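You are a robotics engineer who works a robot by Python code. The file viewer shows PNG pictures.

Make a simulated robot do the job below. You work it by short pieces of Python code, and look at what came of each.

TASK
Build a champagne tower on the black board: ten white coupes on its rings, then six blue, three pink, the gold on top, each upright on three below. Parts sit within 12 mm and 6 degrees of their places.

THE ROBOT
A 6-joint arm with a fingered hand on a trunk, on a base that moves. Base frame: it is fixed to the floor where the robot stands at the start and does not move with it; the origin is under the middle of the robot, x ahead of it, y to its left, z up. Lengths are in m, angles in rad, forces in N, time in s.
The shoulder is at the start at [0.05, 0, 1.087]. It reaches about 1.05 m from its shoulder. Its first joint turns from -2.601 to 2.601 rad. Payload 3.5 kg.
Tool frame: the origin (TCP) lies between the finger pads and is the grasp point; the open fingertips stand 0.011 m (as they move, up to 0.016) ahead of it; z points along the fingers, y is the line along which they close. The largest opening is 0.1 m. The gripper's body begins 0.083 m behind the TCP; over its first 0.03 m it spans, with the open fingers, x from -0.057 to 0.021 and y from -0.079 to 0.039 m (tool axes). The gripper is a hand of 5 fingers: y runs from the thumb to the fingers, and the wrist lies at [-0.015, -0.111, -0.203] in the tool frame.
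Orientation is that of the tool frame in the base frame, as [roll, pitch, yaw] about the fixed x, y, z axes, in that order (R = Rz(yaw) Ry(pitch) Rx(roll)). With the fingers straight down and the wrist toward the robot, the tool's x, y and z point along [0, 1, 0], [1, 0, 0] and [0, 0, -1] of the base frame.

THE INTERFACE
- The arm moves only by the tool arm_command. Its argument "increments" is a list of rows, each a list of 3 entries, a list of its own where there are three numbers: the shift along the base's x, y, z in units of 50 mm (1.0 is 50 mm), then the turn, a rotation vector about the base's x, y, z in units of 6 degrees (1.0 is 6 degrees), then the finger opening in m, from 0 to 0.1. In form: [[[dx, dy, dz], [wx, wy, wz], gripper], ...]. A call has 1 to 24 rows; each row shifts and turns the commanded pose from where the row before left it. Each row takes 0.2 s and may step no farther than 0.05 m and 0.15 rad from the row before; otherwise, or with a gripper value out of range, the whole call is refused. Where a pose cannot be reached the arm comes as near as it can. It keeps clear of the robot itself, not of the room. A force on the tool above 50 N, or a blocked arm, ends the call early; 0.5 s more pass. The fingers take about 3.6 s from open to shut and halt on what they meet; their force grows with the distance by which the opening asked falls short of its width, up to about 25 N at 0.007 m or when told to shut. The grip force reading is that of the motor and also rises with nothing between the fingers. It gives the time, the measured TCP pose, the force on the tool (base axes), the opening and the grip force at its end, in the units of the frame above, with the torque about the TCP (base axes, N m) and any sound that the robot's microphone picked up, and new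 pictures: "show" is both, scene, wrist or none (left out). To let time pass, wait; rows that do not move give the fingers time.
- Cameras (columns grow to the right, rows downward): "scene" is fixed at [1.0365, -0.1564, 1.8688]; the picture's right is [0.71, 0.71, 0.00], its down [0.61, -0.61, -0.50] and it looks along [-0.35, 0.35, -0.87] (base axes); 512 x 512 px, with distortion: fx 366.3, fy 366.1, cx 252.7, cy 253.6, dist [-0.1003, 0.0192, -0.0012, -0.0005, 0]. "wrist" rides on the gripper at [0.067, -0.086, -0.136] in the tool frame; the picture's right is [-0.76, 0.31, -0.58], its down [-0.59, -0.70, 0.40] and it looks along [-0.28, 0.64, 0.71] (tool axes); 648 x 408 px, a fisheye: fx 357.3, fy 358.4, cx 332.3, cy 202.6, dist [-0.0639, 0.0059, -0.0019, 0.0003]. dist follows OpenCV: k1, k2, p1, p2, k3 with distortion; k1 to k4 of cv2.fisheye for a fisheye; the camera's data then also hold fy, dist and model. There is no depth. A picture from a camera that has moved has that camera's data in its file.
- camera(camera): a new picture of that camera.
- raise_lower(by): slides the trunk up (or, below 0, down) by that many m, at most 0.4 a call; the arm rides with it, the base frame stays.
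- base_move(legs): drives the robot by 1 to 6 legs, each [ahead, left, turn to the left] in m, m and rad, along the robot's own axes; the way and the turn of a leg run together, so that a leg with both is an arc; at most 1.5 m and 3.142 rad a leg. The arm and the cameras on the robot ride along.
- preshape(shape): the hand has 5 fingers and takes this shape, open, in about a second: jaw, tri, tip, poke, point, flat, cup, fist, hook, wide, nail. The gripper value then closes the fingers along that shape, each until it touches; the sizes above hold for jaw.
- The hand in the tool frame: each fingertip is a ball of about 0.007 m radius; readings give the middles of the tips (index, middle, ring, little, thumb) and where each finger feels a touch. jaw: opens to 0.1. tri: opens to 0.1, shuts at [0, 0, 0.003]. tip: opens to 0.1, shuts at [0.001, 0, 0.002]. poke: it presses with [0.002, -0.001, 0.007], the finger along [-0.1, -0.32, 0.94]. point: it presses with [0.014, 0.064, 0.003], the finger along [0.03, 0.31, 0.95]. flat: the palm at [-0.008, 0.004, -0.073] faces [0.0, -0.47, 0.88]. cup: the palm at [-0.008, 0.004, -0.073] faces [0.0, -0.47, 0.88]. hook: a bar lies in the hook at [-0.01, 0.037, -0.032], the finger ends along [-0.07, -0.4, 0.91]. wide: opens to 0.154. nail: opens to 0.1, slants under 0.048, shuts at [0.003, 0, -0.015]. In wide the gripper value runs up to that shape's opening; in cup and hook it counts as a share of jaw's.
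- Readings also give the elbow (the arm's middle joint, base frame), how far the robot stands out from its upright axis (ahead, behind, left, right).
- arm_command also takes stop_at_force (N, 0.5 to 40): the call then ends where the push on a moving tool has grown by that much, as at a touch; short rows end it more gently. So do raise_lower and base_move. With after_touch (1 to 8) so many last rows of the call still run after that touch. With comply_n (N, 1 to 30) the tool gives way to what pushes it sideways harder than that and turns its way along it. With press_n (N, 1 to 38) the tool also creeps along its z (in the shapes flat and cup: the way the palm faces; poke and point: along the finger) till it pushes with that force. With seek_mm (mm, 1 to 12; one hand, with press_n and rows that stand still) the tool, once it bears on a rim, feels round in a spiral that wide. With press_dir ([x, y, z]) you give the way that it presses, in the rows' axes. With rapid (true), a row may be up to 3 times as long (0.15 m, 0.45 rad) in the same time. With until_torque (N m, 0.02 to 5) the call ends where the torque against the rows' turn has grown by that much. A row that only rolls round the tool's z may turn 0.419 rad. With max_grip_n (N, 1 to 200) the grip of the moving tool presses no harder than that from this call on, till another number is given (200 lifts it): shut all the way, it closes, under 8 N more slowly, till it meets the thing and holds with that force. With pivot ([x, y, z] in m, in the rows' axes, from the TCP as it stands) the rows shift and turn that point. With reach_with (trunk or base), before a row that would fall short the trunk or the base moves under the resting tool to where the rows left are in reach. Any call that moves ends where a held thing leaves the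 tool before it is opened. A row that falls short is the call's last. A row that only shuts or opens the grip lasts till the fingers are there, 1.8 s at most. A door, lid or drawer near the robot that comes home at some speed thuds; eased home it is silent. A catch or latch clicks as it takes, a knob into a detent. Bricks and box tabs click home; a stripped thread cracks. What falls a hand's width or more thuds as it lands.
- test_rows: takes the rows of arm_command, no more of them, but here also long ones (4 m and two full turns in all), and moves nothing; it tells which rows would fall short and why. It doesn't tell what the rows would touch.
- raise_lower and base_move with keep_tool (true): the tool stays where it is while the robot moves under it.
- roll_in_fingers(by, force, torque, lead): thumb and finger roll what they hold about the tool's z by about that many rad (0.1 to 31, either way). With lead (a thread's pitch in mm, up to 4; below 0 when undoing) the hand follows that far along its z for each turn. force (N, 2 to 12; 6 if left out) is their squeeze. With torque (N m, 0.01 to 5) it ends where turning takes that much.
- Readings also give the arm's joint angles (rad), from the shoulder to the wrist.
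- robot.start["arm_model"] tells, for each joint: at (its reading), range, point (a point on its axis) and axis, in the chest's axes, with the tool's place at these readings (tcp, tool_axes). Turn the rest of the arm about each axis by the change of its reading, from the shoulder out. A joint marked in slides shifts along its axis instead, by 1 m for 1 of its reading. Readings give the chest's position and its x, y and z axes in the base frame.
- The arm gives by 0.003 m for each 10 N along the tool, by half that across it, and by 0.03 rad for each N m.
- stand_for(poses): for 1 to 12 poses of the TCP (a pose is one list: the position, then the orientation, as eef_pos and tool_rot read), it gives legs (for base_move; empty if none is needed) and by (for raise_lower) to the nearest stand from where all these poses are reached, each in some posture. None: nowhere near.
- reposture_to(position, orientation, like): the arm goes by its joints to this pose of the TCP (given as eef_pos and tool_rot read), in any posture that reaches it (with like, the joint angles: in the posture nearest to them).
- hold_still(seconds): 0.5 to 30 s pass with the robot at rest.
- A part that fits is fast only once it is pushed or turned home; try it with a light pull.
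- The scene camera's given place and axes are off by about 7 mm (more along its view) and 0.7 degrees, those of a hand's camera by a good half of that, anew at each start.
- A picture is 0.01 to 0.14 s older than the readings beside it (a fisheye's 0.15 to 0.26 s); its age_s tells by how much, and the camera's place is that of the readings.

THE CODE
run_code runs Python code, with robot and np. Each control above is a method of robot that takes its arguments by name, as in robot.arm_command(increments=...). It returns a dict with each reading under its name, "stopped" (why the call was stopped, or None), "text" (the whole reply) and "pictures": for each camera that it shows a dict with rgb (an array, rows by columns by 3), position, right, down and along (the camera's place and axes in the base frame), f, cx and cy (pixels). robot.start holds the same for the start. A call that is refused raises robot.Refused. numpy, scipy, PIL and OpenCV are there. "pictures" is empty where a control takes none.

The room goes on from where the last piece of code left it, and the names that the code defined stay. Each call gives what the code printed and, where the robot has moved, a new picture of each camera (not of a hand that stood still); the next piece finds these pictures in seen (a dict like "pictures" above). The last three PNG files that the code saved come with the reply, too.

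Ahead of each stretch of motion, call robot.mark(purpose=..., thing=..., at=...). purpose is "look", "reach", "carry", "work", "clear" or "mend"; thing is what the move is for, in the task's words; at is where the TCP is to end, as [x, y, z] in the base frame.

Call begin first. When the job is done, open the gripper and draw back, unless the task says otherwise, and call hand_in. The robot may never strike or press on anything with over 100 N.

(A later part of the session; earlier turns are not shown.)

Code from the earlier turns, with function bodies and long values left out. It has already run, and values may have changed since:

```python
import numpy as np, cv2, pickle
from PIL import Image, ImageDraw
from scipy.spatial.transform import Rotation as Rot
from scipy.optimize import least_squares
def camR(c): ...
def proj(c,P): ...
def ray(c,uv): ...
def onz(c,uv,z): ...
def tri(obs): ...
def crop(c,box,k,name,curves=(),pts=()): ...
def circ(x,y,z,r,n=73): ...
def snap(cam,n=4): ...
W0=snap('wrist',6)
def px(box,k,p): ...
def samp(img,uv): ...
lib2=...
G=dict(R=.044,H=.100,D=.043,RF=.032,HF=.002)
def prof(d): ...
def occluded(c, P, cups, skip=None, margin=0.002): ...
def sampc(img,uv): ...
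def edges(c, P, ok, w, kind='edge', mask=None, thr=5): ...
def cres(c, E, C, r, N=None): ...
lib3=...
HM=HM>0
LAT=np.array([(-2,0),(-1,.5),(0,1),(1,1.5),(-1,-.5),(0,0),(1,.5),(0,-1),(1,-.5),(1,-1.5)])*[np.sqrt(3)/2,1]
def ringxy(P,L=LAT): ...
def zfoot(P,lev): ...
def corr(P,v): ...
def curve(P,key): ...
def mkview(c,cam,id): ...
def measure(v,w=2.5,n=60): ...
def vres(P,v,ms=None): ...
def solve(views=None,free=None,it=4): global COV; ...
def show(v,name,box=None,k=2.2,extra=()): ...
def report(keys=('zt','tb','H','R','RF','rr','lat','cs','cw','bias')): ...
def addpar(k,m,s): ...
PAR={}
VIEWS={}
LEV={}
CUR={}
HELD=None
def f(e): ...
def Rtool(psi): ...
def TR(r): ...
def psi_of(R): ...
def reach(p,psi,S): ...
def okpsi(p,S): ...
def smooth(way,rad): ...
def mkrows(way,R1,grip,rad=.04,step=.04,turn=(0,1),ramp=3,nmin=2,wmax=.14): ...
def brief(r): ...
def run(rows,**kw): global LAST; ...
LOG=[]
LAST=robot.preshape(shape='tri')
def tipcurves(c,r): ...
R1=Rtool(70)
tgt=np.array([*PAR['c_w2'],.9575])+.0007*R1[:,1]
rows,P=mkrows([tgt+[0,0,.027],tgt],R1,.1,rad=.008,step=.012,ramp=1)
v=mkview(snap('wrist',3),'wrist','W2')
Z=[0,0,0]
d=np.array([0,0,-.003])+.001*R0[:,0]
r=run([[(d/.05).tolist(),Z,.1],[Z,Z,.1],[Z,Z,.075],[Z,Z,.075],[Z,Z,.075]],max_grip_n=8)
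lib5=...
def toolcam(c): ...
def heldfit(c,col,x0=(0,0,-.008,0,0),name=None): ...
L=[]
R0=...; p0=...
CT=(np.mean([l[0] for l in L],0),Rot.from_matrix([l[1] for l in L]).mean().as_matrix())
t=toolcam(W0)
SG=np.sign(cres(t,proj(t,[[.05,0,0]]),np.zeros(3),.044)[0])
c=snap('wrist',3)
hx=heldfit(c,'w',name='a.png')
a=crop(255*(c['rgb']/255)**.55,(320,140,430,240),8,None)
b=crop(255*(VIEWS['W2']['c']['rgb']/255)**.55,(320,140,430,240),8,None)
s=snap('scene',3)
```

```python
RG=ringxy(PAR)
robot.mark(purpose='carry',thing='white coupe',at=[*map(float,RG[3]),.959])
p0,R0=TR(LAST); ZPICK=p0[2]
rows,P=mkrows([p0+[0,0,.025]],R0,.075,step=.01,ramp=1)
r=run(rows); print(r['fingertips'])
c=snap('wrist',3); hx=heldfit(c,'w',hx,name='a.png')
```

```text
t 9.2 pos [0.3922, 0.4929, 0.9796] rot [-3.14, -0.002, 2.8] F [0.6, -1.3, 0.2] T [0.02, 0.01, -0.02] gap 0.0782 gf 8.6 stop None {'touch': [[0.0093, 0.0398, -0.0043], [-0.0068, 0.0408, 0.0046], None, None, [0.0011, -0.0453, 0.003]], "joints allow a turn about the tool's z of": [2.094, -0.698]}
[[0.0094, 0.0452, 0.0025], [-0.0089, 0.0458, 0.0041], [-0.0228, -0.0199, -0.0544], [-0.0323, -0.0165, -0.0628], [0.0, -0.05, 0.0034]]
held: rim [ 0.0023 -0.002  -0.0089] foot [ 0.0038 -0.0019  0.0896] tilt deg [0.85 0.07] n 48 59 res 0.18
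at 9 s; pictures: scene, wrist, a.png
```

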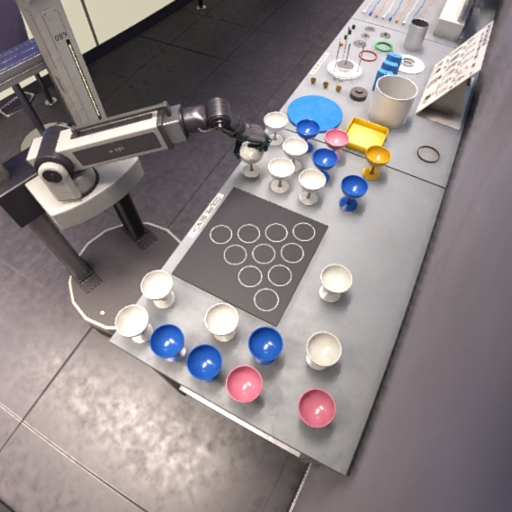

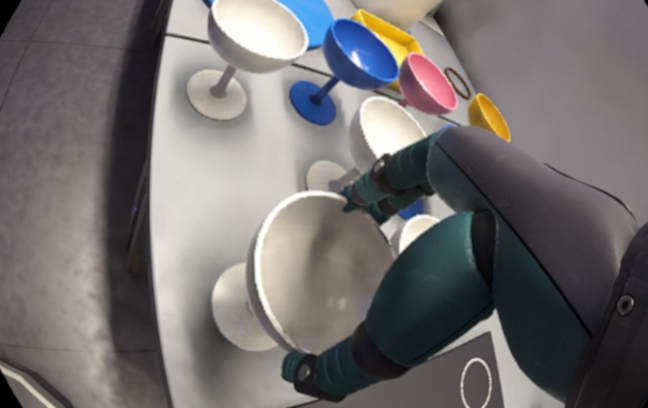

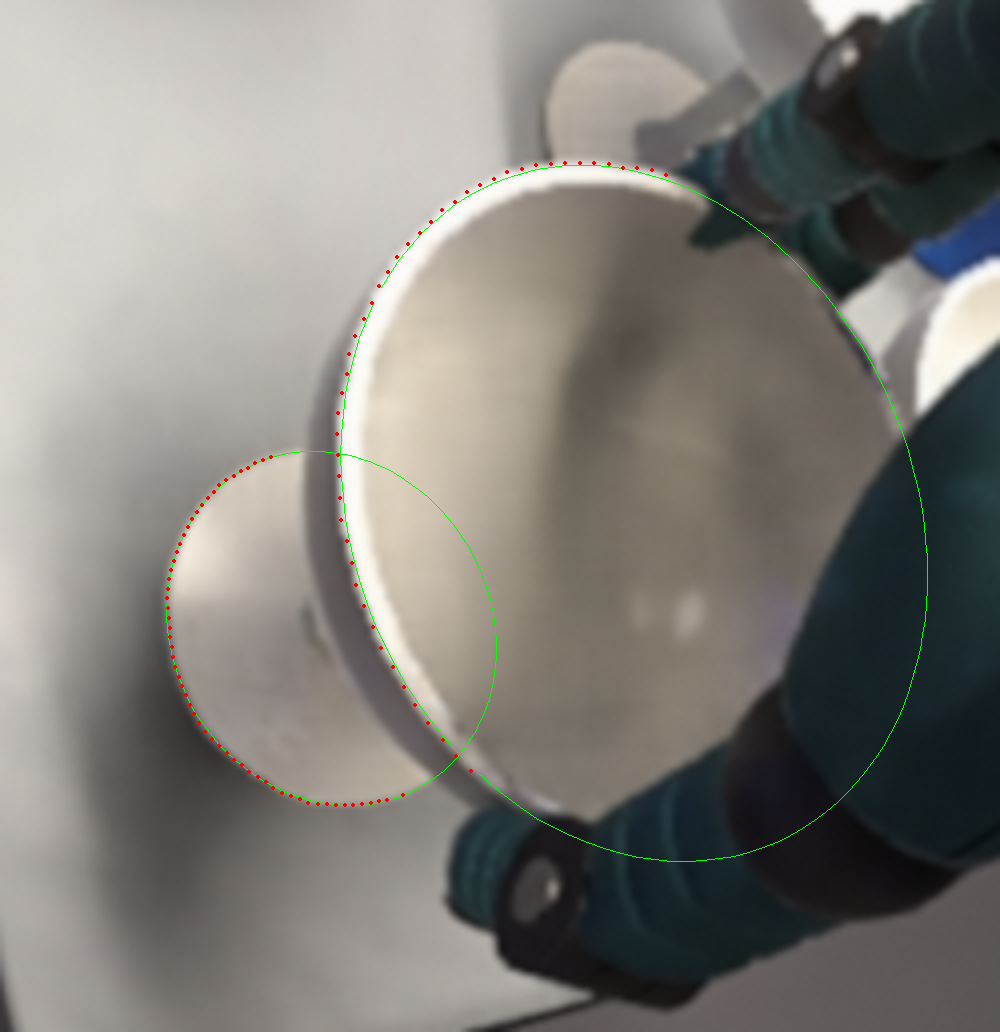

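```python
lib6=r'''
def cupdist(Q,x,y,z0):
    # distance of points to a standing coupe (bowl taken as solid)
    H,R,RF=PAR['H'][0],PAR['R'][0],PAR['RF'][0]
    r=np.hypot(Q[:,0]-x,Q[:,1]-y); h=Q[:,2]-z0
    bowl=np.where(h>H,np.hypot(np.maximum(r-R,0),h-H),np.hypot(r,np.minimum(h-H+.004,0))-R)
    foot=np.hypot(np.maximum(r-RF,0),np.maximum(abs(h-.002)-.002,0))
    stem=np.hypot(np.maximum(r-.005,0),np.maximum(abs(h-.03)-.03,0))
    return np.minimum(np.minimum(bowl,foot),stem)
def handpts(gap):
    g=gap/2+.007
    return np.array([[.0095,g-.0015,0,.007],[-.009,g,.004,.007],[0,-g-.0013,.003,.007],[0,-g-.002,-.015,.009],[0,-g,-.04,.011],[0,-.055,-.07,.02],
      [.0095,g,-.018,.008],[-.009,g+.002,-.015,.008],[.009,.052,-.04,.01],[-.009,.055,-.04,.01],[-.027,.02,-.035,.012],[-.043,.01,-.045,.012],[-.025,-.005,-.035,.01],
      [-.018,0,-.09,.045],[-.018,-.05,-.125,.045],[.067,-.09,-.145,.025],[-.015,-.111,-.203,.055]])
def heldpts(hx):
    H,R,RF=PAR['H'][0],PAR['R'][0],PAR['RF'][0]; L=[]
    for d,r in [(0,R),(.01,R*.99),(.02,R*.92),(.03,R*.78),(.04,R*.5),(.06,.005),(.08,.005),(H-.003,RF),(H,RF),(H,RF/2)]:
        L.append(circ(hx[0]+hx[3]*d,hx[1]+hx[4]*d,hx[2]+d,r,37))
    return np.vstack(L)
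def check(rows,hx=None,skip=(),gap=.1,start=None):
    p,R=start or TR(LAST); hp=handpts(gap); res={}
    S=np.array(LAST['chest position'])+np.array(LAST['chest axes'][0])*.0515
    for i,row in enumerate(rows):
        for sub in range(4):
            p=p+np.array(row[0])*.05/4; R=Rot.from_rotvec(np.array(row[1])*np.radians(6)/4).as_matrix()@R
            w=p+R@[-.015,-.111,-.203]; L=np.linalg.norm(w-S); t=np.linspace(.1,L-.06,16); arm=S+(w-S)/L*t[:,None]
            q5=np.degrees(np.arccos((w-S)/L@(R@[0,.6,.8])))
            T=[('Lmin',L-.48,''),('Lmax',.811-L,''),('q5',(115-q5)/1000,'')]
            for k in CUR.values():
                if k in skip: continue
                c=(*PAR['c_'+k],zfoot(PAR,LEV[k]))
                T+=[('hand',(cupdist(hp[:,:3]@R.T+p,*c)-hp[:,3]).min(),k),('arm',(cupdist(arm,*c)-np.where(t<L-.13,.085,.055)).min(),k)]
                if hx is not None and np.hypot(p[0]-c[0],p[1]-c[1])<.2: T.append(('held',cupdist(heldpts(hx)@R.T+p,*c).min(),k))
            for n,d,k in T:
                if n not in res or d*1000<res[n][0]: res[n]=(round(float(d)*1000,1),k,i)
    print(len(rows),'rows; clearances mm',res); return res
def look(id,ws=(6,4,2.5),full=True):
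    v=mkview(snap('wrist',2),'wrist',id)
    for w in ws[:-1]: measure(v,w); solve([v],['v_'+id],it=3)
    measure(v,ws[-1]); solve(it=2) if full else solve([v],['v_'+id],it=3)
    print(id,'pose corr',PAR['v_'+id],'n',sum(len(m[1]) for m in v['meas']),'res',np.median(abs(vres(PAR,v))).round(2) if v['meas'] else None); return v
def setheld(hx):
    global HELD
    p,R=TR(LAST); q=p+R@hx[:3]; HELD=(q[0],q[1],q[2]-PAR['H'][0])
'''
open('lib6.py','w').write(lib6); exec(lib6)
del CUR['w2']
R1=Rtool(20); tgt=np.array([*RG[3],.985])-R1@[.003,-.002,0]
rows,P=mkrows([[.392,.49,1.03],[.46,.385,1.03],[tgt[0],tgt[1],1.03],tgt],R1,.075,rad=[.03,.07,.04],step=.035)
res=check(rows,hx,gap=.087)
if res['held'][0]>15:
    r=run(rows); c=snap('wrist',2); hx=heldfit(c,'w',hx,name='a.png'); setheld(hx); v=look('W3'); show(v,'b.png'); report()
```

```text
15 rows; clearances mm {'Lmin': (8.4, '', 4), 'Lmax': (141.0, '', 13), 'q5': (43.5, '', 4), 'hand': (33.3, 'w4', 0), 'arm': (192.8, 'w4', 14), 'held': (31.9, 'w4', 0)}
t 12.7 pos [0.6898, 0.4349, 0.9873] rot [3.141, 0.006, 1.918] F [0.1, -0.2, 0.1] T [0.0, 0.0, 0.0] gap 0.0776 gf 8.0 stop None {'touch': [[0.0095, 0.039, -0.0038], [-0.0072, 0.0412, 0.0044], None, None, [-0.0004, -0.0447, 0.003]], "joints allow a turn about the tool's z of": [1.571, -1.396]}
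held: rim [ 0.0022 -0.0027 -0.0093] foot [ 0.0039 -0.0023  0.0891] tilt deg [0.99 0.27] n 48 56 res 0.16
W3 pose corr [ 0.      0.      0.0005  0.0013 -0.0005 -0.0002] n 217 res 0.2
zt [0.8664] +- [0.0032]
tb [0.006] +- [0.0008]
H [0.0985] +- [0.0002]
R [0.0434] +- [0.0001]
RF [0.0318] +- [0.0002]
rr [0.0346] +- [0.0001]
lat [0.6519 0.2844 0.2939 0.0896] +- [0.001  0.0009 0.0028 0.0003]
cs [ 0.0054 -0.0016  0.0093 -0.0042 -0.0015 -0.0044] +- [0.0026 0.0024 0.0037 0.0015 0.0018 0.0019]
cw [-0.0028 -0.0027 -0.0031 -0.0012 -0.0059 -0.0007] +- [0.0018 0.0014 0.0023 0.0016 0.0014 0.0017]
bias [ 0.4748 -0.2188  0.0125  0.047   0.8475 -0.2896  0.1008  0.3865] +- [0.0563 0.0602 0.0772 0.0982 0.1091 0.0825 0.1488 0.1427]
at 13 s; pictures: scene, wrist, a.png, b.png
```

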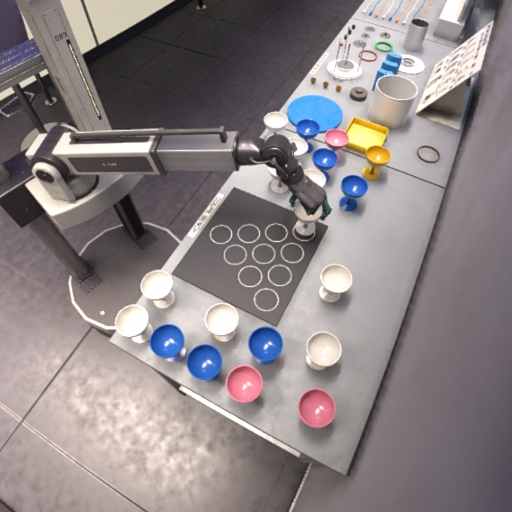

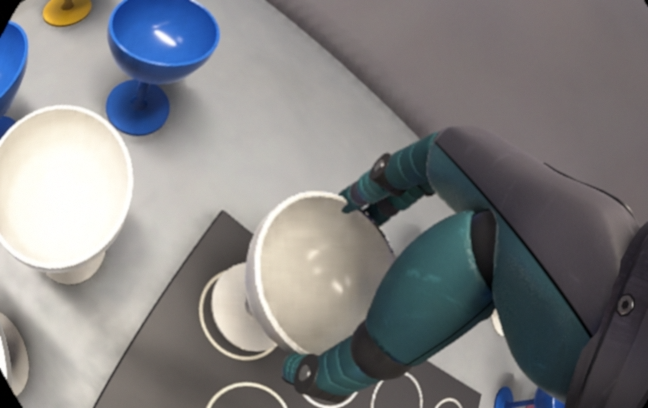

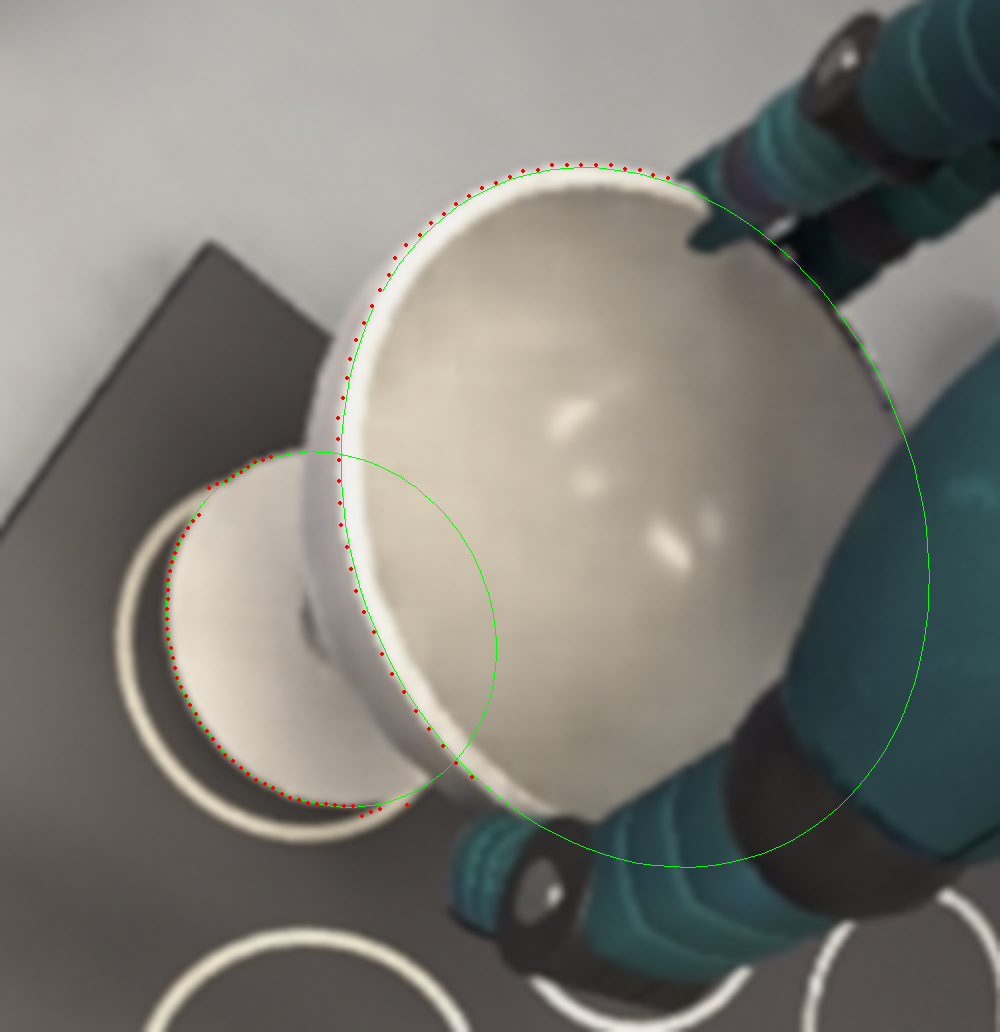

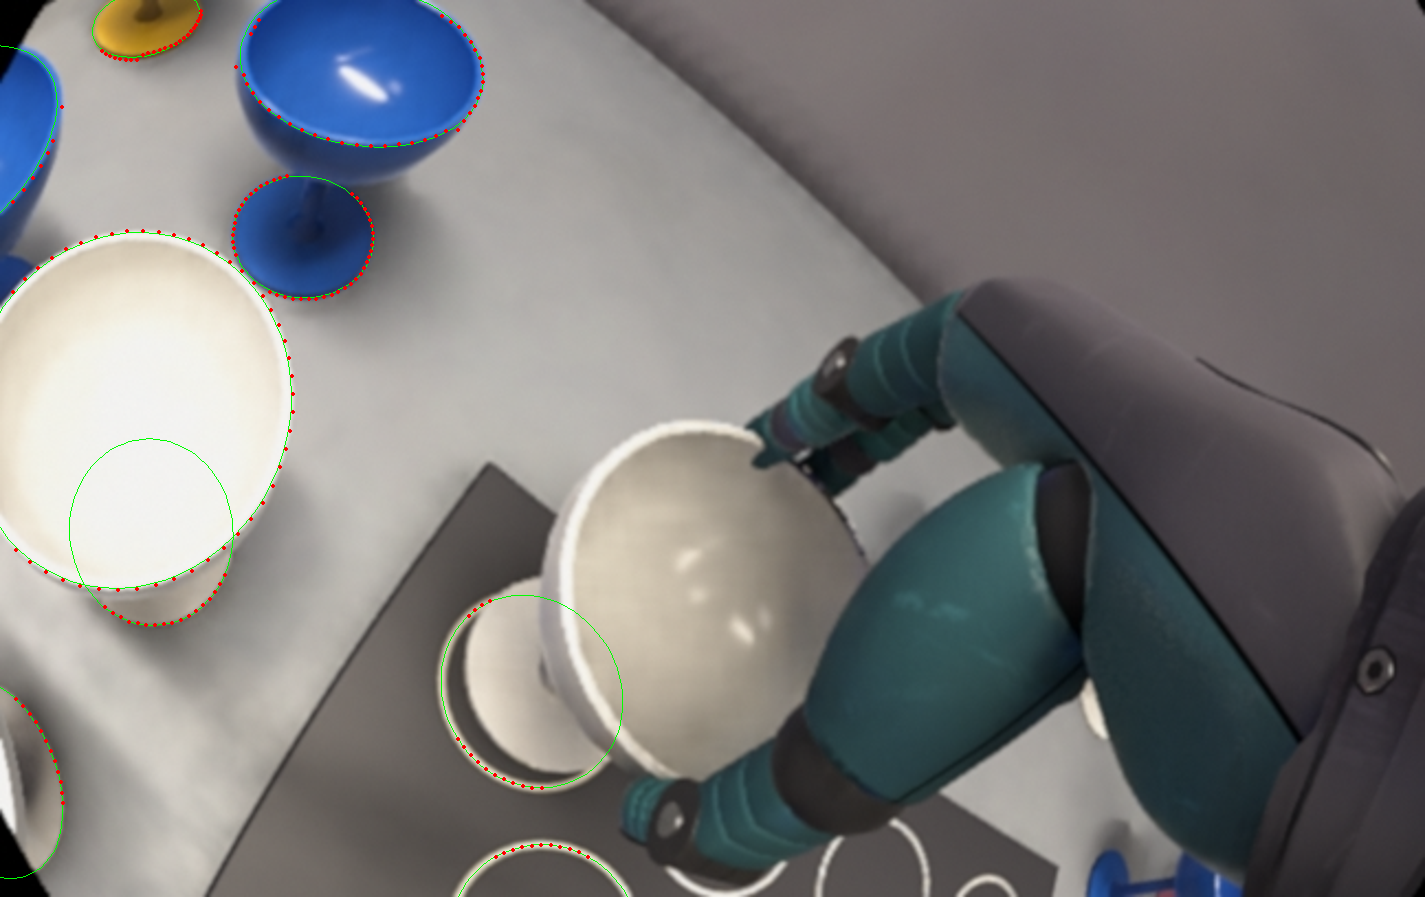

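```python
lib7=r'''
def truepose(v):
    c=corr(PAR,v); t=toolcam(v['c']); R=camR(c).T@camR(t); return c['position']-R@t['position'],R
def slot(lev,i):
    if lev==1: L=LAT[i]
    else: L=np.mean([slotL(lev-1,j) for j in i],0)
    P={'lat':PAR['lat']+[0,0,0,EXP]}; return ringxy(P,L)
def slotL(lev,i): return LAT[i] if lev==1 else np.mean([slotL(lev-1,j) for j in i],0)
def heldstate(v,hx,xy,lev):
    p,R=truepose(v); N=np.array([hx[3],hx[4],1]); N/=np.linalg.norm(N); rim=p+R@hx[:3]; f=rim+R@N*PAR['H'][0]
    e=f-[*xy,zfoot(PAR,lev)]; nb=[(k,round(float(np.linalg.norm(PAR['c_'+k]-rim[:2])-2*PAR['R'][0])*1000,1)) for k in CUR.values() if LEV[k]==lev and np.linalg.norm(PAR['c_'+k]-rim[:2])<.12]
    print('foot - place mm',(e*1000).round(1),'tilt deg',np.degrees((R@N)[:2]).round(2),'rim gaps',nb); return e,p,R,N
def placerows(v,hx,xy,lev,dz=0,step=.01):
    e,p,R,N=heldstate(v,hx,xy,lev); Q=Rot.from_rotvec(np.cross(R@N,[0,0,-1.])).as_matrix()
    p1=np.array([*xy,zfoot(PAR,lev)+dz])-Q@R@(hx[:3]+N*PAR['H'][0]); p0,R0=TR(LAST); t=p0+p1-p
    h=p0[2]-t[2]
    return mkrows([t+[0,0,h*.6],t] if h>.01 else [t],Q@R0,GRIP,rad=.005,step=step,ramp=2,turn=(0,.6))[0]
def lookheld(id,col,hx=(.002,-.002,-.009,0,0),full=True):
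    hx=heldfit(snap('wrist',2),col,hx,name='a.png'); setheld(hx); v=look(id,full=full); return v,hx
'''
open('lib7.py','w').write(lib7); exec(lib7)
EXP=.002; GRIP=.075
rows=placerows(v,hx,slot(1,3),1); print(np.sum([r[0] for r in rows],0)*50)
r=run(rows,stop_at_force=4)
v,hx=lookheld('W4','w',hx); heldstate(v,hx,slot(1,3),1);
```

```text
foot - place mm [-1.7 -1.  25.4] tilt deg [0.12 0.76] rim gaps []
[  1.8608   2.1905 -25.4189]
t 14.5 pos [0.6893, 0.4382, 0.9644] rot [-3.134, 0.011, 1.92] F [0.4, 0.9, 0.5] T [-0.01, 0.02, 0.01] gap 0.0779 gf 7.6 stop stopped in row 4: the force on the tool changed by as much as was asked; the commanded pose now lies on the row's line, as far along as the tool got {'touch': [[0.0093, 0.0392, -0.004], [-0.007, 0.0411, 0.0041], None, None, [0.0013, -0.045, 0.0027]], "joints allow a turn about the tool's z of": [1.571, -1.396], 'stopped in row 4': "the force on the tool changed by as much as was asked; the commanded pose now lies on the row's line, as far along as the tool got"}
held: rim [ 0.0031 -0.0047 -0.0125] foot [ 0.0042 -0.0069  0.0859] tilt deg [ 0.59 -1.28] n 47 55 res 0.31
W4 pose corr [-0.0007  0.0008 -0.0003  0.0009 -0.      0.0016] n 166 res 0.2
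foot - place mm [-5.9  0.2  5.5] tilt deg [-1.63 -0.51] rim gaps []
at 15 s; pictures: scene, wrist, a.png
```

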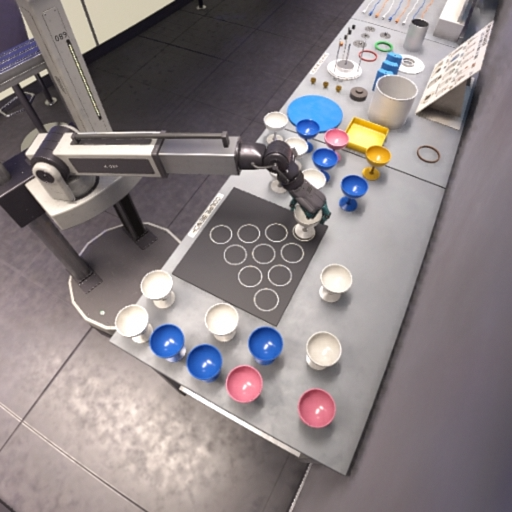

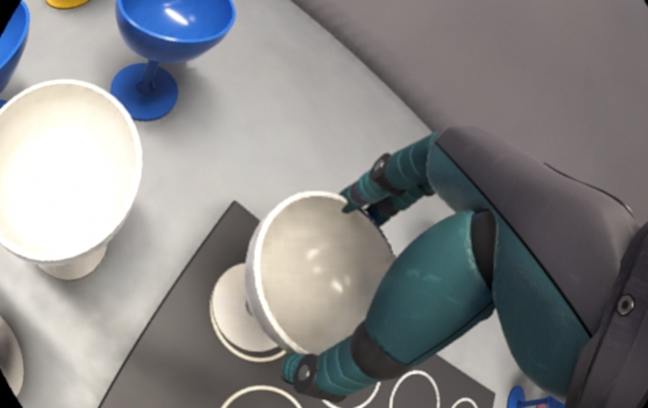

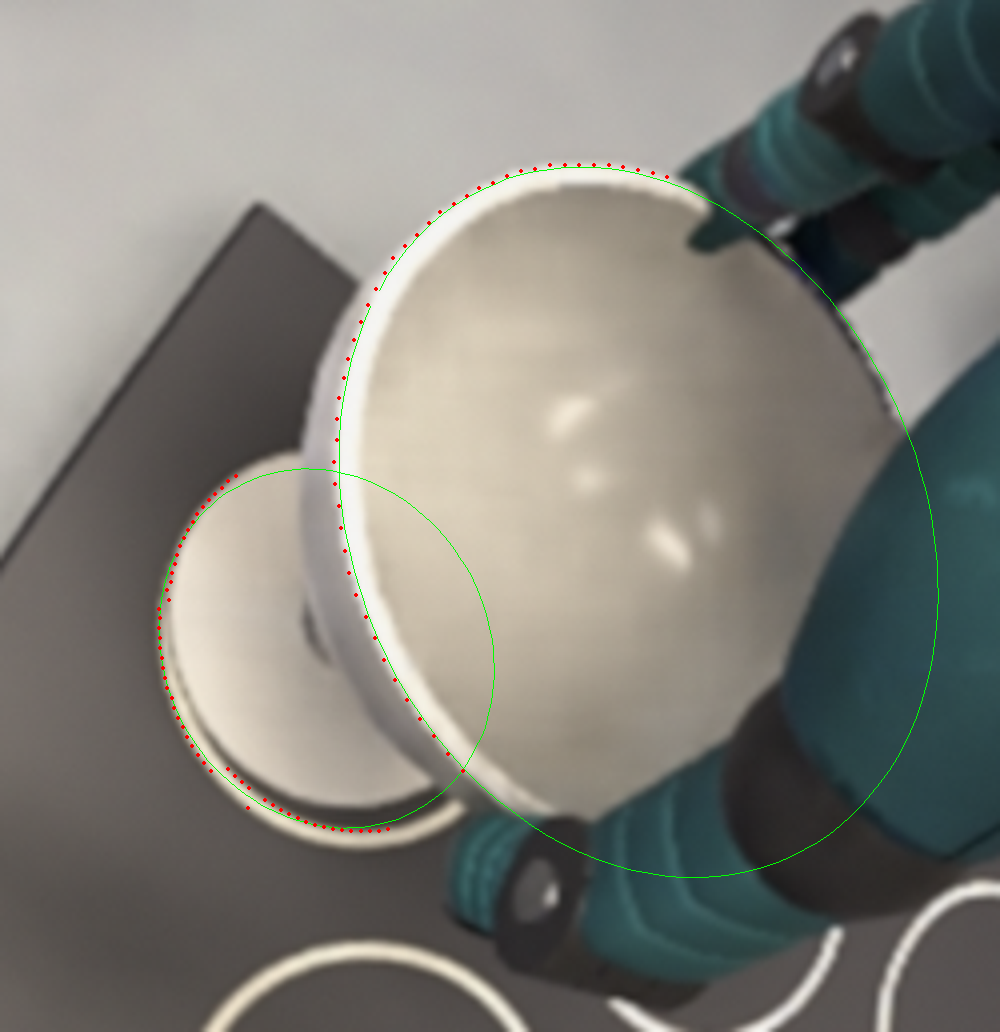

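```python
lib5=lib5.replace("name=None):\n    t=toolcam","name=None,ws=(10,7,4,2.5,2.5)):\n    t=toolcam").replace("for w in (10,7,4,2.5,2.5):","for w in ws:"); exec(lib5)
lib3=lib3.replace("        Pn=circ(*C,r,n+1)[:-1]","        if key[0]=='ring' and v['held'] is not None and np.linalg.norm(np.array(v['held'])-C)<.018: continue\n        Pn=circ(*C,r,n+1)[:-1]"); exec(lib3)
def lookheld(id,col,hx=None,full=True):
    c=snap('wrist',2)
    hx=heldfit(c,col,(.002,-.002,-.009,0,0),name='a.png',ws=(7,4,2.5,2)) if hx is None else heldfit(c,col,hx,name='a.png',ws=(1.75,1.5,1.5))
    setheld(hx); v=look(id,full=full); return v,hx
v,hx=lookheld('W4','w',np.array([.0022,-.0027,-.0093,.0173,.0047])); heldstate(v,hx,slot(1,3),1); print(slot(1,3)-ringxy(PAR)[3]); report(('zt','tb','lat','cw')); print(LAST['text'])
```

```text
held: rim [ 0.0025 -0.003  -0.0092] foot [ 0.0036 -0.0022  0.0895] tilt deg [0.6  0.43] n 48 59 res 0.2
W4 pose corr [-0.0007  0.0008 -0.0003  0.0008  0.0001  0.0014] n 159 res 0.2
foot - place mm [-1.4  1.1  2.1] tilt deg [-0.03  0.08] rim gaps []
[0.0008 0.0034]
zt [0.866] +- [0.0031]
tb [0.0063] +- [0.0007]
lat [0.6518 0.2833 0.2926 0.0897] +- [0.0009 0.0008 0.0026 0.0002]
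cw [-0.0032 -0.0027 -0.0035 -0.0005 -0.0065 -0.0015] +- [0.0018 0.0013 0.0022 0.0015 0.0013 0.0016]
time_s: 14.5
eef_pos: [0.6893, 0.4382, 0.9644]
tool_rot: [-3.134, 0.011, 1.92]
ft_force: [0.4, 0.9, 0.5]
ft_torque: [-0.01, 0.02, 0.01]
finger_gap: 0.0779
grip_force: 7.6
shape: tri
fingertips: [[0.0094, 0.0452, 0.0025], [-0.0089, 0.0458, 0.0041], [-0.0228, -0.0199, -0.0544], [-0.0323, -0.0165, -0.0628], [-0.0002, -0.0514, 0.0026]]
touch: [[0.0093, 0.0392, -0.004], [-0.007, 0.0411, 0.0041], -, -, [0.0013, -0.045, 0.0027]]
joint angles: [-0.62, 1.693, 0.0, 0.19, -0.19, -1.08, 0.304]
elbow: [0.5147, 0.3297, 1.1563]
joints allow a turn about the tool's z of: [1.571, -1.396]
trunk travel left (down, up): [-0.582, 0.128]
robot x, y, heading: [0.0007, 0.0006, 0.004]
stands out: [0.762, 0.31, 0.486, 0.31]
chest position: [0.0002, 0.0025, 1.0862]
chest axes: [[1.0, 0.0, 0.0007], [0.0, 1.0, -0.0015], [-0.0007, 0.0015, 1.0]]
stopped in row 4: the force on the tool changed by as much as was asked; the commanded pose now lies on the row's line, as far along as the tool got
at 15 s; pictures: a.png
```

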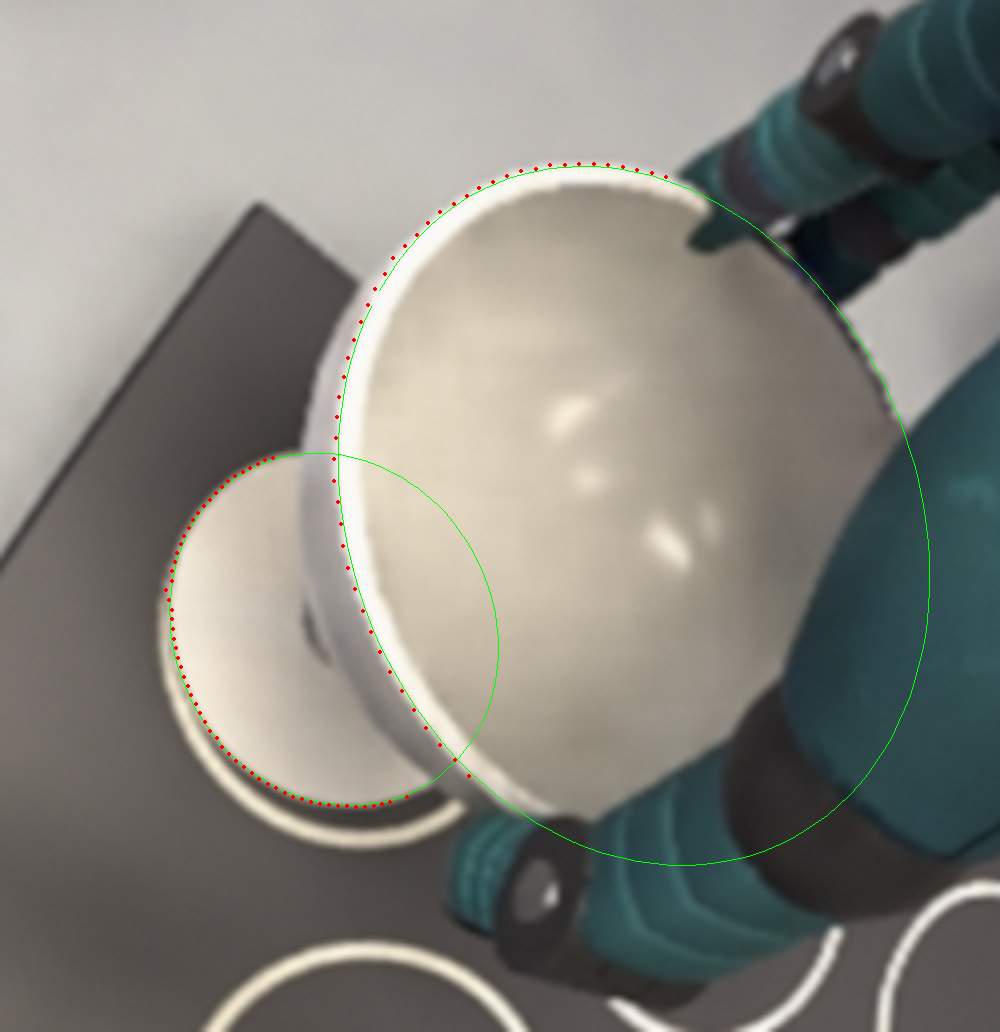

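```python
p0,R0=TR(LAST)
robot.mark(purpose='clear',thing='white coupe',at=(p0+[0,0,.04]).tolist())
r=run([[Z,Z,.095]]); print(r['fingertips'])
v,hx=lookheld('W5','w',hx); heldstate(v,hx,slot(1,3),1);
```

```text
t 16.6 pos [0.6896, 0.4364, 0.9628] rot [-3.134, 0.011, 1.92] F [-0.3, -0.3, -0.3] T [0.0, -0.01, 0.06] gap 0.096 gf 0.1 stop None {'mean force': [-0.04, 0.09, 0.35], "joints allow a turn about the tool's z of": [1.571, -1.396]}
[[0.0088, 0.0542, 0.001], [-0.0096, 0.0544, 0.0042], [-0.0242, -0.0159, -0.0404], [-0.0333, -0.0164, -0.0492], [0.0006, -0.0552, 0.0031]]
held: rim [ 0.0035 -0.0024 -0.0096] foot [ 0.0046 -0.0019  0.0891] tilt deg [0.64 0.31] n 47 58 res 0.21
W5 pose corr [ 0.0008  0.0004  0.0014  0.001  -0.0011 -0.0005] n 160 res 0.21
foot - place mm [-1.3  0.9  1.5] tilt deg [-0.04  0.1 ] rim gaps []
at 17 s; pictures: scene, wrist, a.png
```

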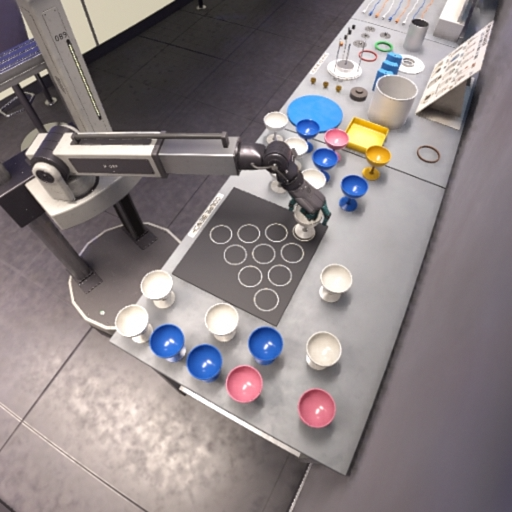

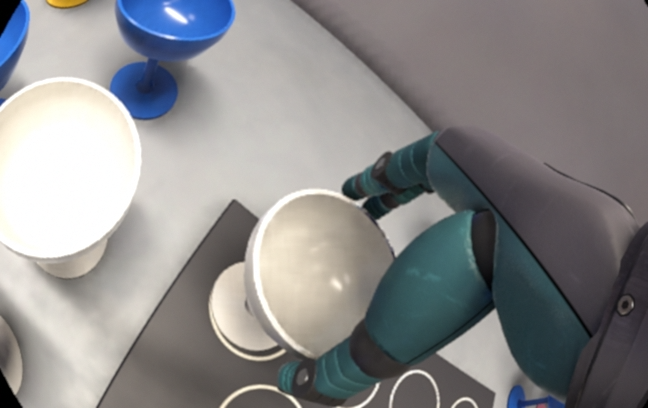

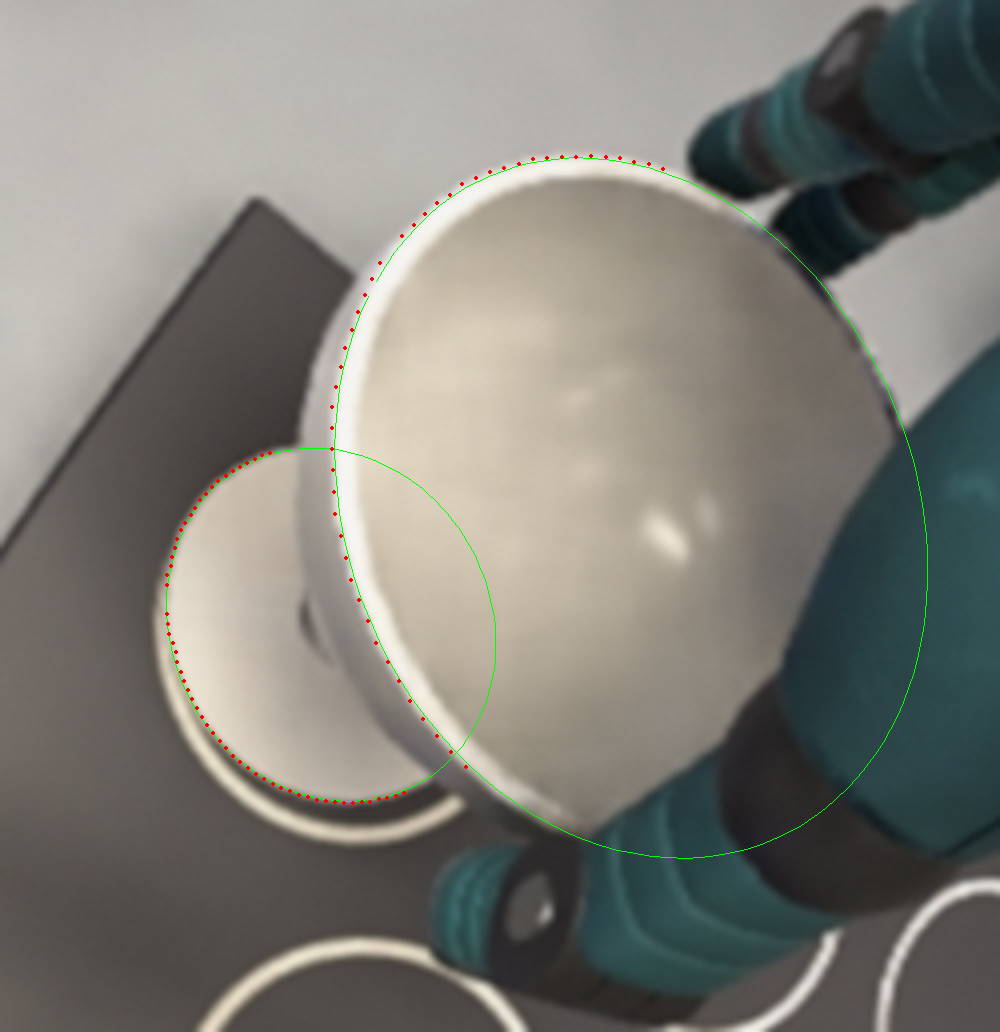

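```python
lib8=r'''
Z=[0,0,0]
def nid():
    global NV; NV+=1; return 'V%d'%NV
def register(k,v,hx,lev):
    global HELD
    p,R=truepose(v); N=np.array([hx[3],hx[4],1]); f=p+R@(hx[:3]+N*PAR['H'][0])
    addpar('c_'+k+'T',f[:2],.01); LEV[k+'T']=lev; CUR[k]=k+'T'; HELD=None
def approach(k,psi,zc=None,via=(),g=(.002,-.002,-.009),minc=8,go=True,turn=(.08,.9)):
    p0,R0=TR(LAST); R1=Rtool(psi); C=np.array([*PAR['c_'+k],zfoot(PAR,0)+PAR['H'][0]]); t=C-R1@g
    zc=zc or p0[2]+.065
    rows,P=mkrows([[p0[0],p0[1],zc],*via,[t[0],t[1],via[-1][2] if len(via) else zc],t+[0,0,.032]],R1,.1,rad=[.035]+[.08]*len(via)+[max(.03,min(.09,(via[-1][2] if len(via) else zc)-t[2]-.04))],turn=turn)
    last=[j for j in CUR.values() if LEV[j]>0 and np.linalg.norm(np.r_[PAR['c_'+j],zfoot(PAR,LEV[j])+.09]-p0)<.02]
    res=check(rows,skip=last,gap=.095); tr=robot.test_rows(increments=rows[:24])['text'].split('\n')[0]; print(tr)
    assert res['hand'][0]>minc or res['hand'][2]<2, 'hand'
    assert res['arm'][0]>10 and tr.startswith('every row'),'arm'
    if not go: return rows
    run(rows[:2]) if False else None
    robot.mark(purpose='reach',thing=NAME[k[0]],at=t.tolist())
    r=run(rows); assert not r['stopped']
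    v=look(nid()); p,R=truepose(v); print('rim in tool',(np.array([*PAR['c_'+k],zfoot(PAR,0)+PAR['H'][0]])-p)@R); return v
def grasp(k,psi,v,g=(.002,-.002,-.009)):
    p,R=truepose(v); p0,R0=TR(LAST); R1=Rtool(psi); C=np.array([*PAR['c_'+k],zfoot(PAR,0)+PAR['H'][0]]); t=C-R1@g+p0-p+[0,0,-.0005]
    assert np.linalg.norm((t-p0)[:2])<.008
    rows,P=mkrows([t+[0,0,.022],t],R1@R.T@R0,.1,rad=.006,step=.012,ramp=1,turn=(0,.5)); res=check(rows,skip=[k]); assert res['hand'][0]>2
    r=run(rows+[[Z,Z,.1],[Z,Z,GRIP],[Z,Z,GRIP]],max_grip_n=8); assert not r['stopped']
    del CUR[k]; hx=heldfit(snap('wrist',2),k[0],(*g,0,0),name='a.png',ws=(7,4,2.5,2)); setheld(hx)
    assert .072<r['finger_gap']<.088 and r['grip_force']>4
    return hx
NAME=dict(w='white coupe',b='blue coupe',p='pink coupe',g='gold coupe')
def brief(r):
    print('t',r['time_s'],'pos',r['eef_pos'],'F',r['ft_force'],'gap',r['finger_gap'],'gf',r['grip_force'],'stop',(r['stopped'] or '')[:60],
      {k:v for k,v in r.items() if k not in robot.start and not k.startswith(('joints allow','stopped in'))})
'''
open('lib8.py','w').write(lib8); exec(lib8); NV=5
register('w2',v,hx,1); v['held']=None; v['inst']=list(CUR.values()); measure(v,4); solve(); measure(v,2.5); solve(); report(('zt','tb','H'))
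v=approach('w5',-28); show(v,'b.png'); hx=grasp('w5',-28,v)
```

```text
zt [0.8659] +- [0.0031]
tb [0.0066] +- [0.0006]
H [0.0987] +- [0.0002]
10 rows; clearances mm {'Lmin': (187.5, '', 0), 'Lmax': (60.3, '', 7), 'q5': (23.2, '', 7), 'hand': (15.5, 'w5', 9), 'arm': (126.9, 'w4', 9)}
every row is in reach
t 19.6 pos [0.6092, 0.5551, 0.9883] F [0.0, -0.4, -0.3] gap 0.1002 gf 0.1 stop  {}
V6 pose corr [ 0.     -0.0005 -0.001   0.0011  0.0011 -0.0009] n 308 res 0.27
rim in tool [ 0.0022 -0.0028  0.023 ]
4 rows; clearances mm {'Lmin': (267.7, '', 3), 'Lmax': (57.9, '', 0), 'q5': (23.9, '', 0), 'hand': (29.3, 'w4', 3), 'arm': (101.3, 'w4', 3)}
t 22.2 pos [0.6089, 0.5543, 0.9556] F [0.3, -0.1, 0.3] gap 0.0819 gf 7.9 stop  {'mean force': [-0.04, 0.26, 0.02], 'touch': [[0.0089, 0.0425, -0.0042], [-0.0092, 0.0416, 0.0044], None, None, [0.0, -0.0434, 0.0025]]}
held: rim [ 0.0017  0.0004 -0.0098] foot [0.0013 0.0004 0.089 ] tilt deg [-0.23 -0.02] n 47 57 res 0.1
at 22 s; pictures: scene, wrist, b.png, a.png
```

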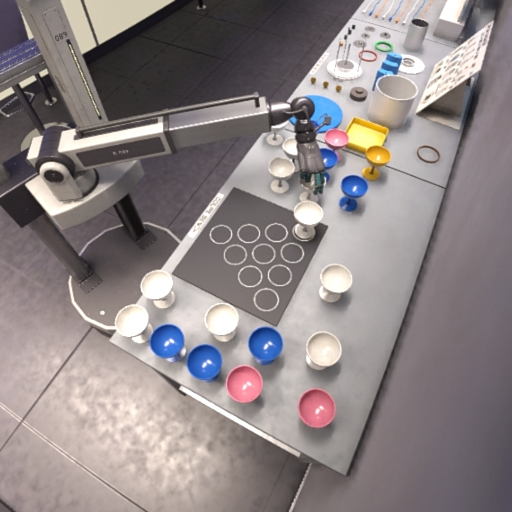

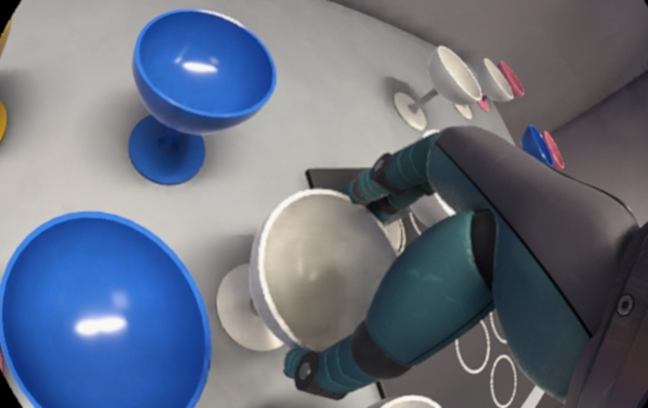

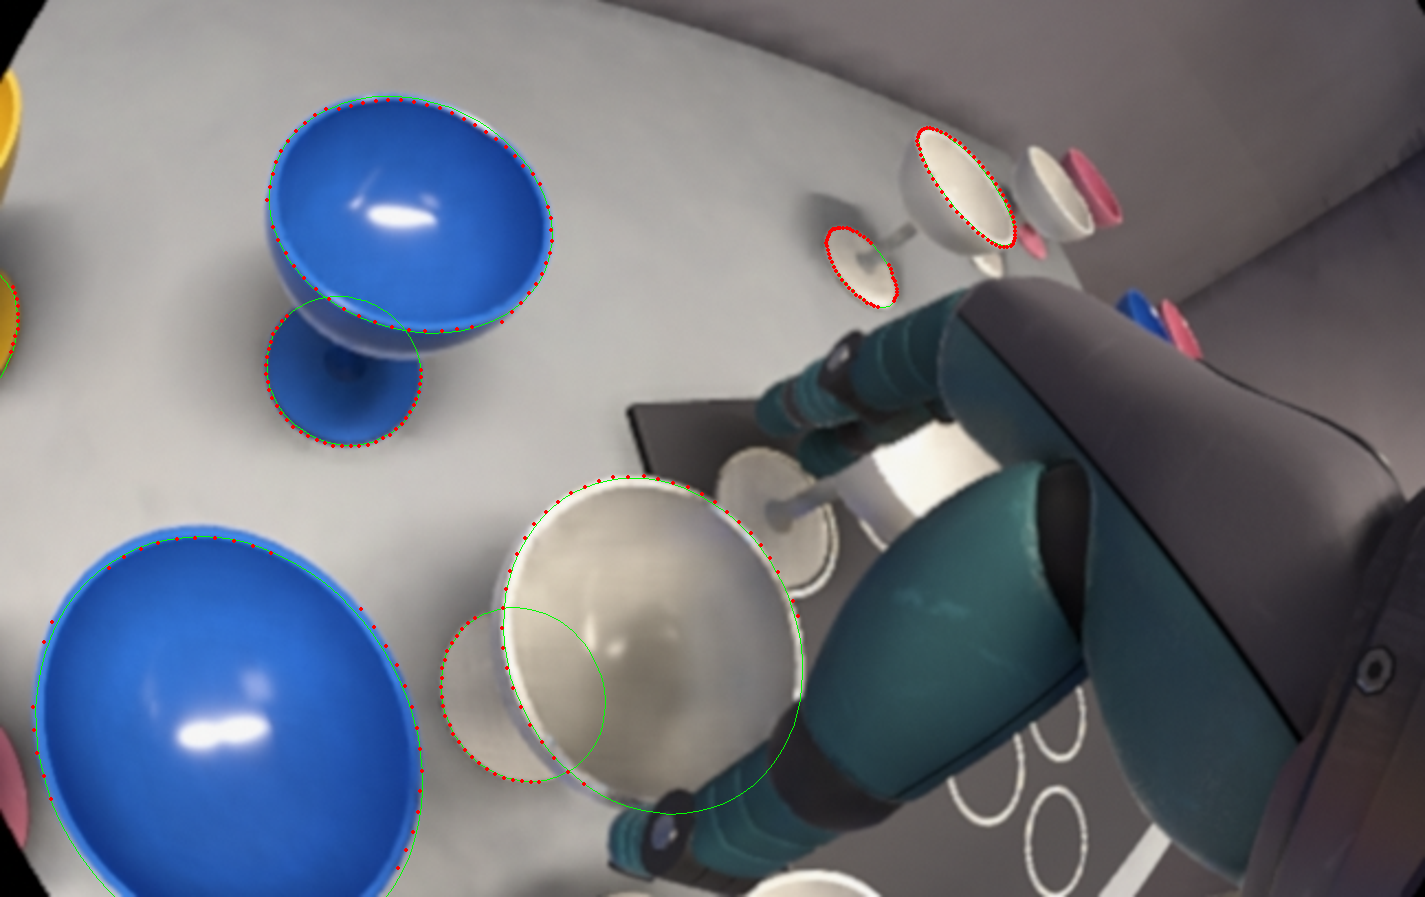

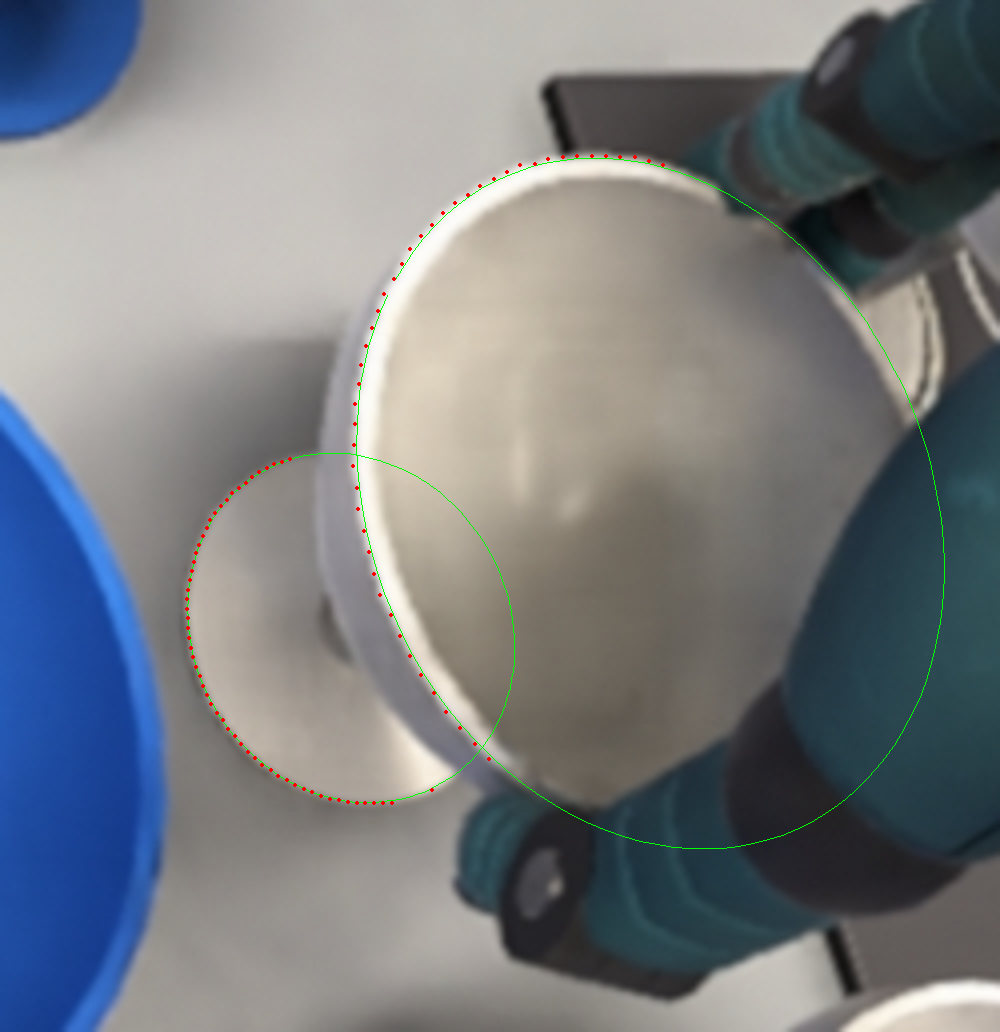

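```python
lib2=lib2.replace("mask=None,thr=5):","mask=None,thr=5,near=None):").replace("    else: Gd=np.linalg.norm","""    elif kind in 'bpg':
        ch=V@np.array(dict(b=[-1,0,1.],p=[1,-1,0.],g=[1,0,-1.])[kind])
        Gd=-gaussian_filter1d(ch,2,axis=1,order=1,mode='nearest')*4
        Gn=-gaussian_filter1d(V@np.array([.3,.59,.11]),2,axis=1,order=1,mode='nearest')*4
        Gd[near[idx]>.2]=Gn[near[idx]>.2]; Gd[(near[idx]<=.2)&(near[idx]>0)]=0
    else: Gd=np.linalg.norm""").replace("D=.043","D=.044"); exec(lib2)
lib3=lib3.replace("('bright' if key[0]=='rim' and key[1][0]=='w' else 'edge')","(('bright' if key[1][0]=='w' else key[1][0]) if key[0]=='rim' else 'edge')").replace("v.get('mask'),thr=4)","v.get('mask'),thr=4,near=((Pn-C)/r*(c['position']-Pn)).sum(1)/np.linalg.norm(c['position']-Pn,axis=1))"); exec(lib3)
lib5=lib5.replace("'bright' if col=='w' else 'edge',HM,5)","'bright' if col=='w' else col,HM,5,(U*(t['position']-P1)).sum(1)/np.linalg.norm(t['position']-P1,axis=1))"); exec(lib5)
solve(it=1)
for w in (5,3,2.5):
    for u in VIEWS.values(): measure(u,w if u['cam']=='wrist' else 1.5)
    solve()
report(); print([(u['id'],np.median(abs(vres(PAR,u))).round(2)) for u in VIEWS.values()]); show(VIEWS['V6'],'c.png')
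lib9=r'''
def carry(k,hx,xy,lev,psi,zc,via=(),rad=None,hov=.025,minc=9,go=True,turn=(.12,.85)):
    p0,R0=TR(LAST); R1=Rtool(psi); N=np.array([hx[3],hx[4],1]); t=np.array([*xy,zfoot(PAR,lev)])-R1@(hx[:3]+N*PAR['H'][0])
    z1=via[0][2] if len(via) else zc
    rad=rad or [min(.07,z1-p0[2]-.015)]+[.07]*len(via)+[min(.05,zc-t[2]-hov)]
    rows,P=mkrows([[p0[0],p0[1],z1],*via,[t[0],t[1],zc],t+[0,0,hov]],R1,GRIP,rad=rad,step=.035,ramp=4,turn=turn)
    res=check(rows,hx,gap=.087); tr=robot.test_rows(increments=rows[:24])['text'].split('\n')[0]; print(tr)
    if not go: return rows
    assert res['held'][0]>minc and res['hand'][0]>5 and res['arm'][0]>10 and tr.startswith('every row')
    robot.mark(purpose='carry',thing=NAME[k[0]],at=t.tolist())
    r=run(rows); assert not r['stopped']
    hx=heldfit(snap('wrist',2),k[0],hx,name='a.png',ws=(3.5,2.5,2,1.5)); setheld(hx); v=look(nid()); heldstate(v,hx,xy,lev)
    return v,hx
'''
exec(lib9)
xy=slot(1,2)
v,hx=carry('w5',hx,xy,1,-30,1.015,via=[[.575,.44,1.015]]); show(v,'b.png')
```

```text
zt [0.8656] +- [0.0031]
tb [0.0062] +- [0.0005]
H [0.0992] +- [0.0002]
R [0.0436] +- [0.0001]
RF [0.0317] +- [0.0001]
rr [0.0347] +- [0.0001]
lat [0.6521 0.2832 0.2907 0.0898] +- [0.0007 0.0006 0.0024 0.0002]
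cs [ 0.0033  0.0015  0.0071 -0.006  -0.0026 -0.0073] +- [0.0022 0.0023 0.0033 0.0015 0.0017 0.0016]
cw [-0.0027 -0.0032 -0.0034 -0.0005 -0.0054 -0.0015] +- [0.0018 0.0013 0.0022 0.0013 0.0011 0.0014]
bias [0.4308 0.0951 0.0079 0.157  0.6879 0.1881 0.1507 0.4179] +- [0.0506 0.0626 0.071  0.0962 0.0819 0.0714 0.1202 0.1277]
[('S0', np.float64(0.11)), ('W0', np.float64(0.21)), ('W1', np.float64(0.19)), ('W2', np.float64(0.21)), ('W3', np.float64(0.15)), ('W4', np.float64(0.23)), ('W5', np.float64(0.21)), ('V6', np.float64(0.16))]
11 rows; clearances mm {'Lmin': (151.8, '', 10), 'Lmax': (62.6, '', 1), 'q5': (22.7, '', 4), 'hand': (31.1, 'w4', 0), 'arm': (102.6, 'w4', 0), 'held': (9.8, 'w2T', 10)}
every row is in reach
t 24.8 pos [0.6244, 0.3706, 0.9854] F [0.2, -0.4, -1.3] gap 0.0814 gf 7.8 stop  {'touch': [[0.009, 0.0425, -0.0029], [-0.0089, 0.0422, 0.0038], None, None, [-0.0008, -0.0429, 0.003]]}
held: rim [ 0.0018 -0.0001 -0.0096] foot [-0.0022 -0.0012  0.0896] tilt deg [-2.32 -0.63] n 44 48 res 0.12
V7 pose corr [ 0.0004  0.0007  0.0001 -0.0006 -0.0005  0.0008] n 296 res 0.15
foot - place mm [-4.9 -0.5 24.6] tilt deg [-1.71 -1.61] rim gaps [('w2T', 4.0)]
at 25 s; pictures: scene, wrist, c.png, a.png, b.png
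```

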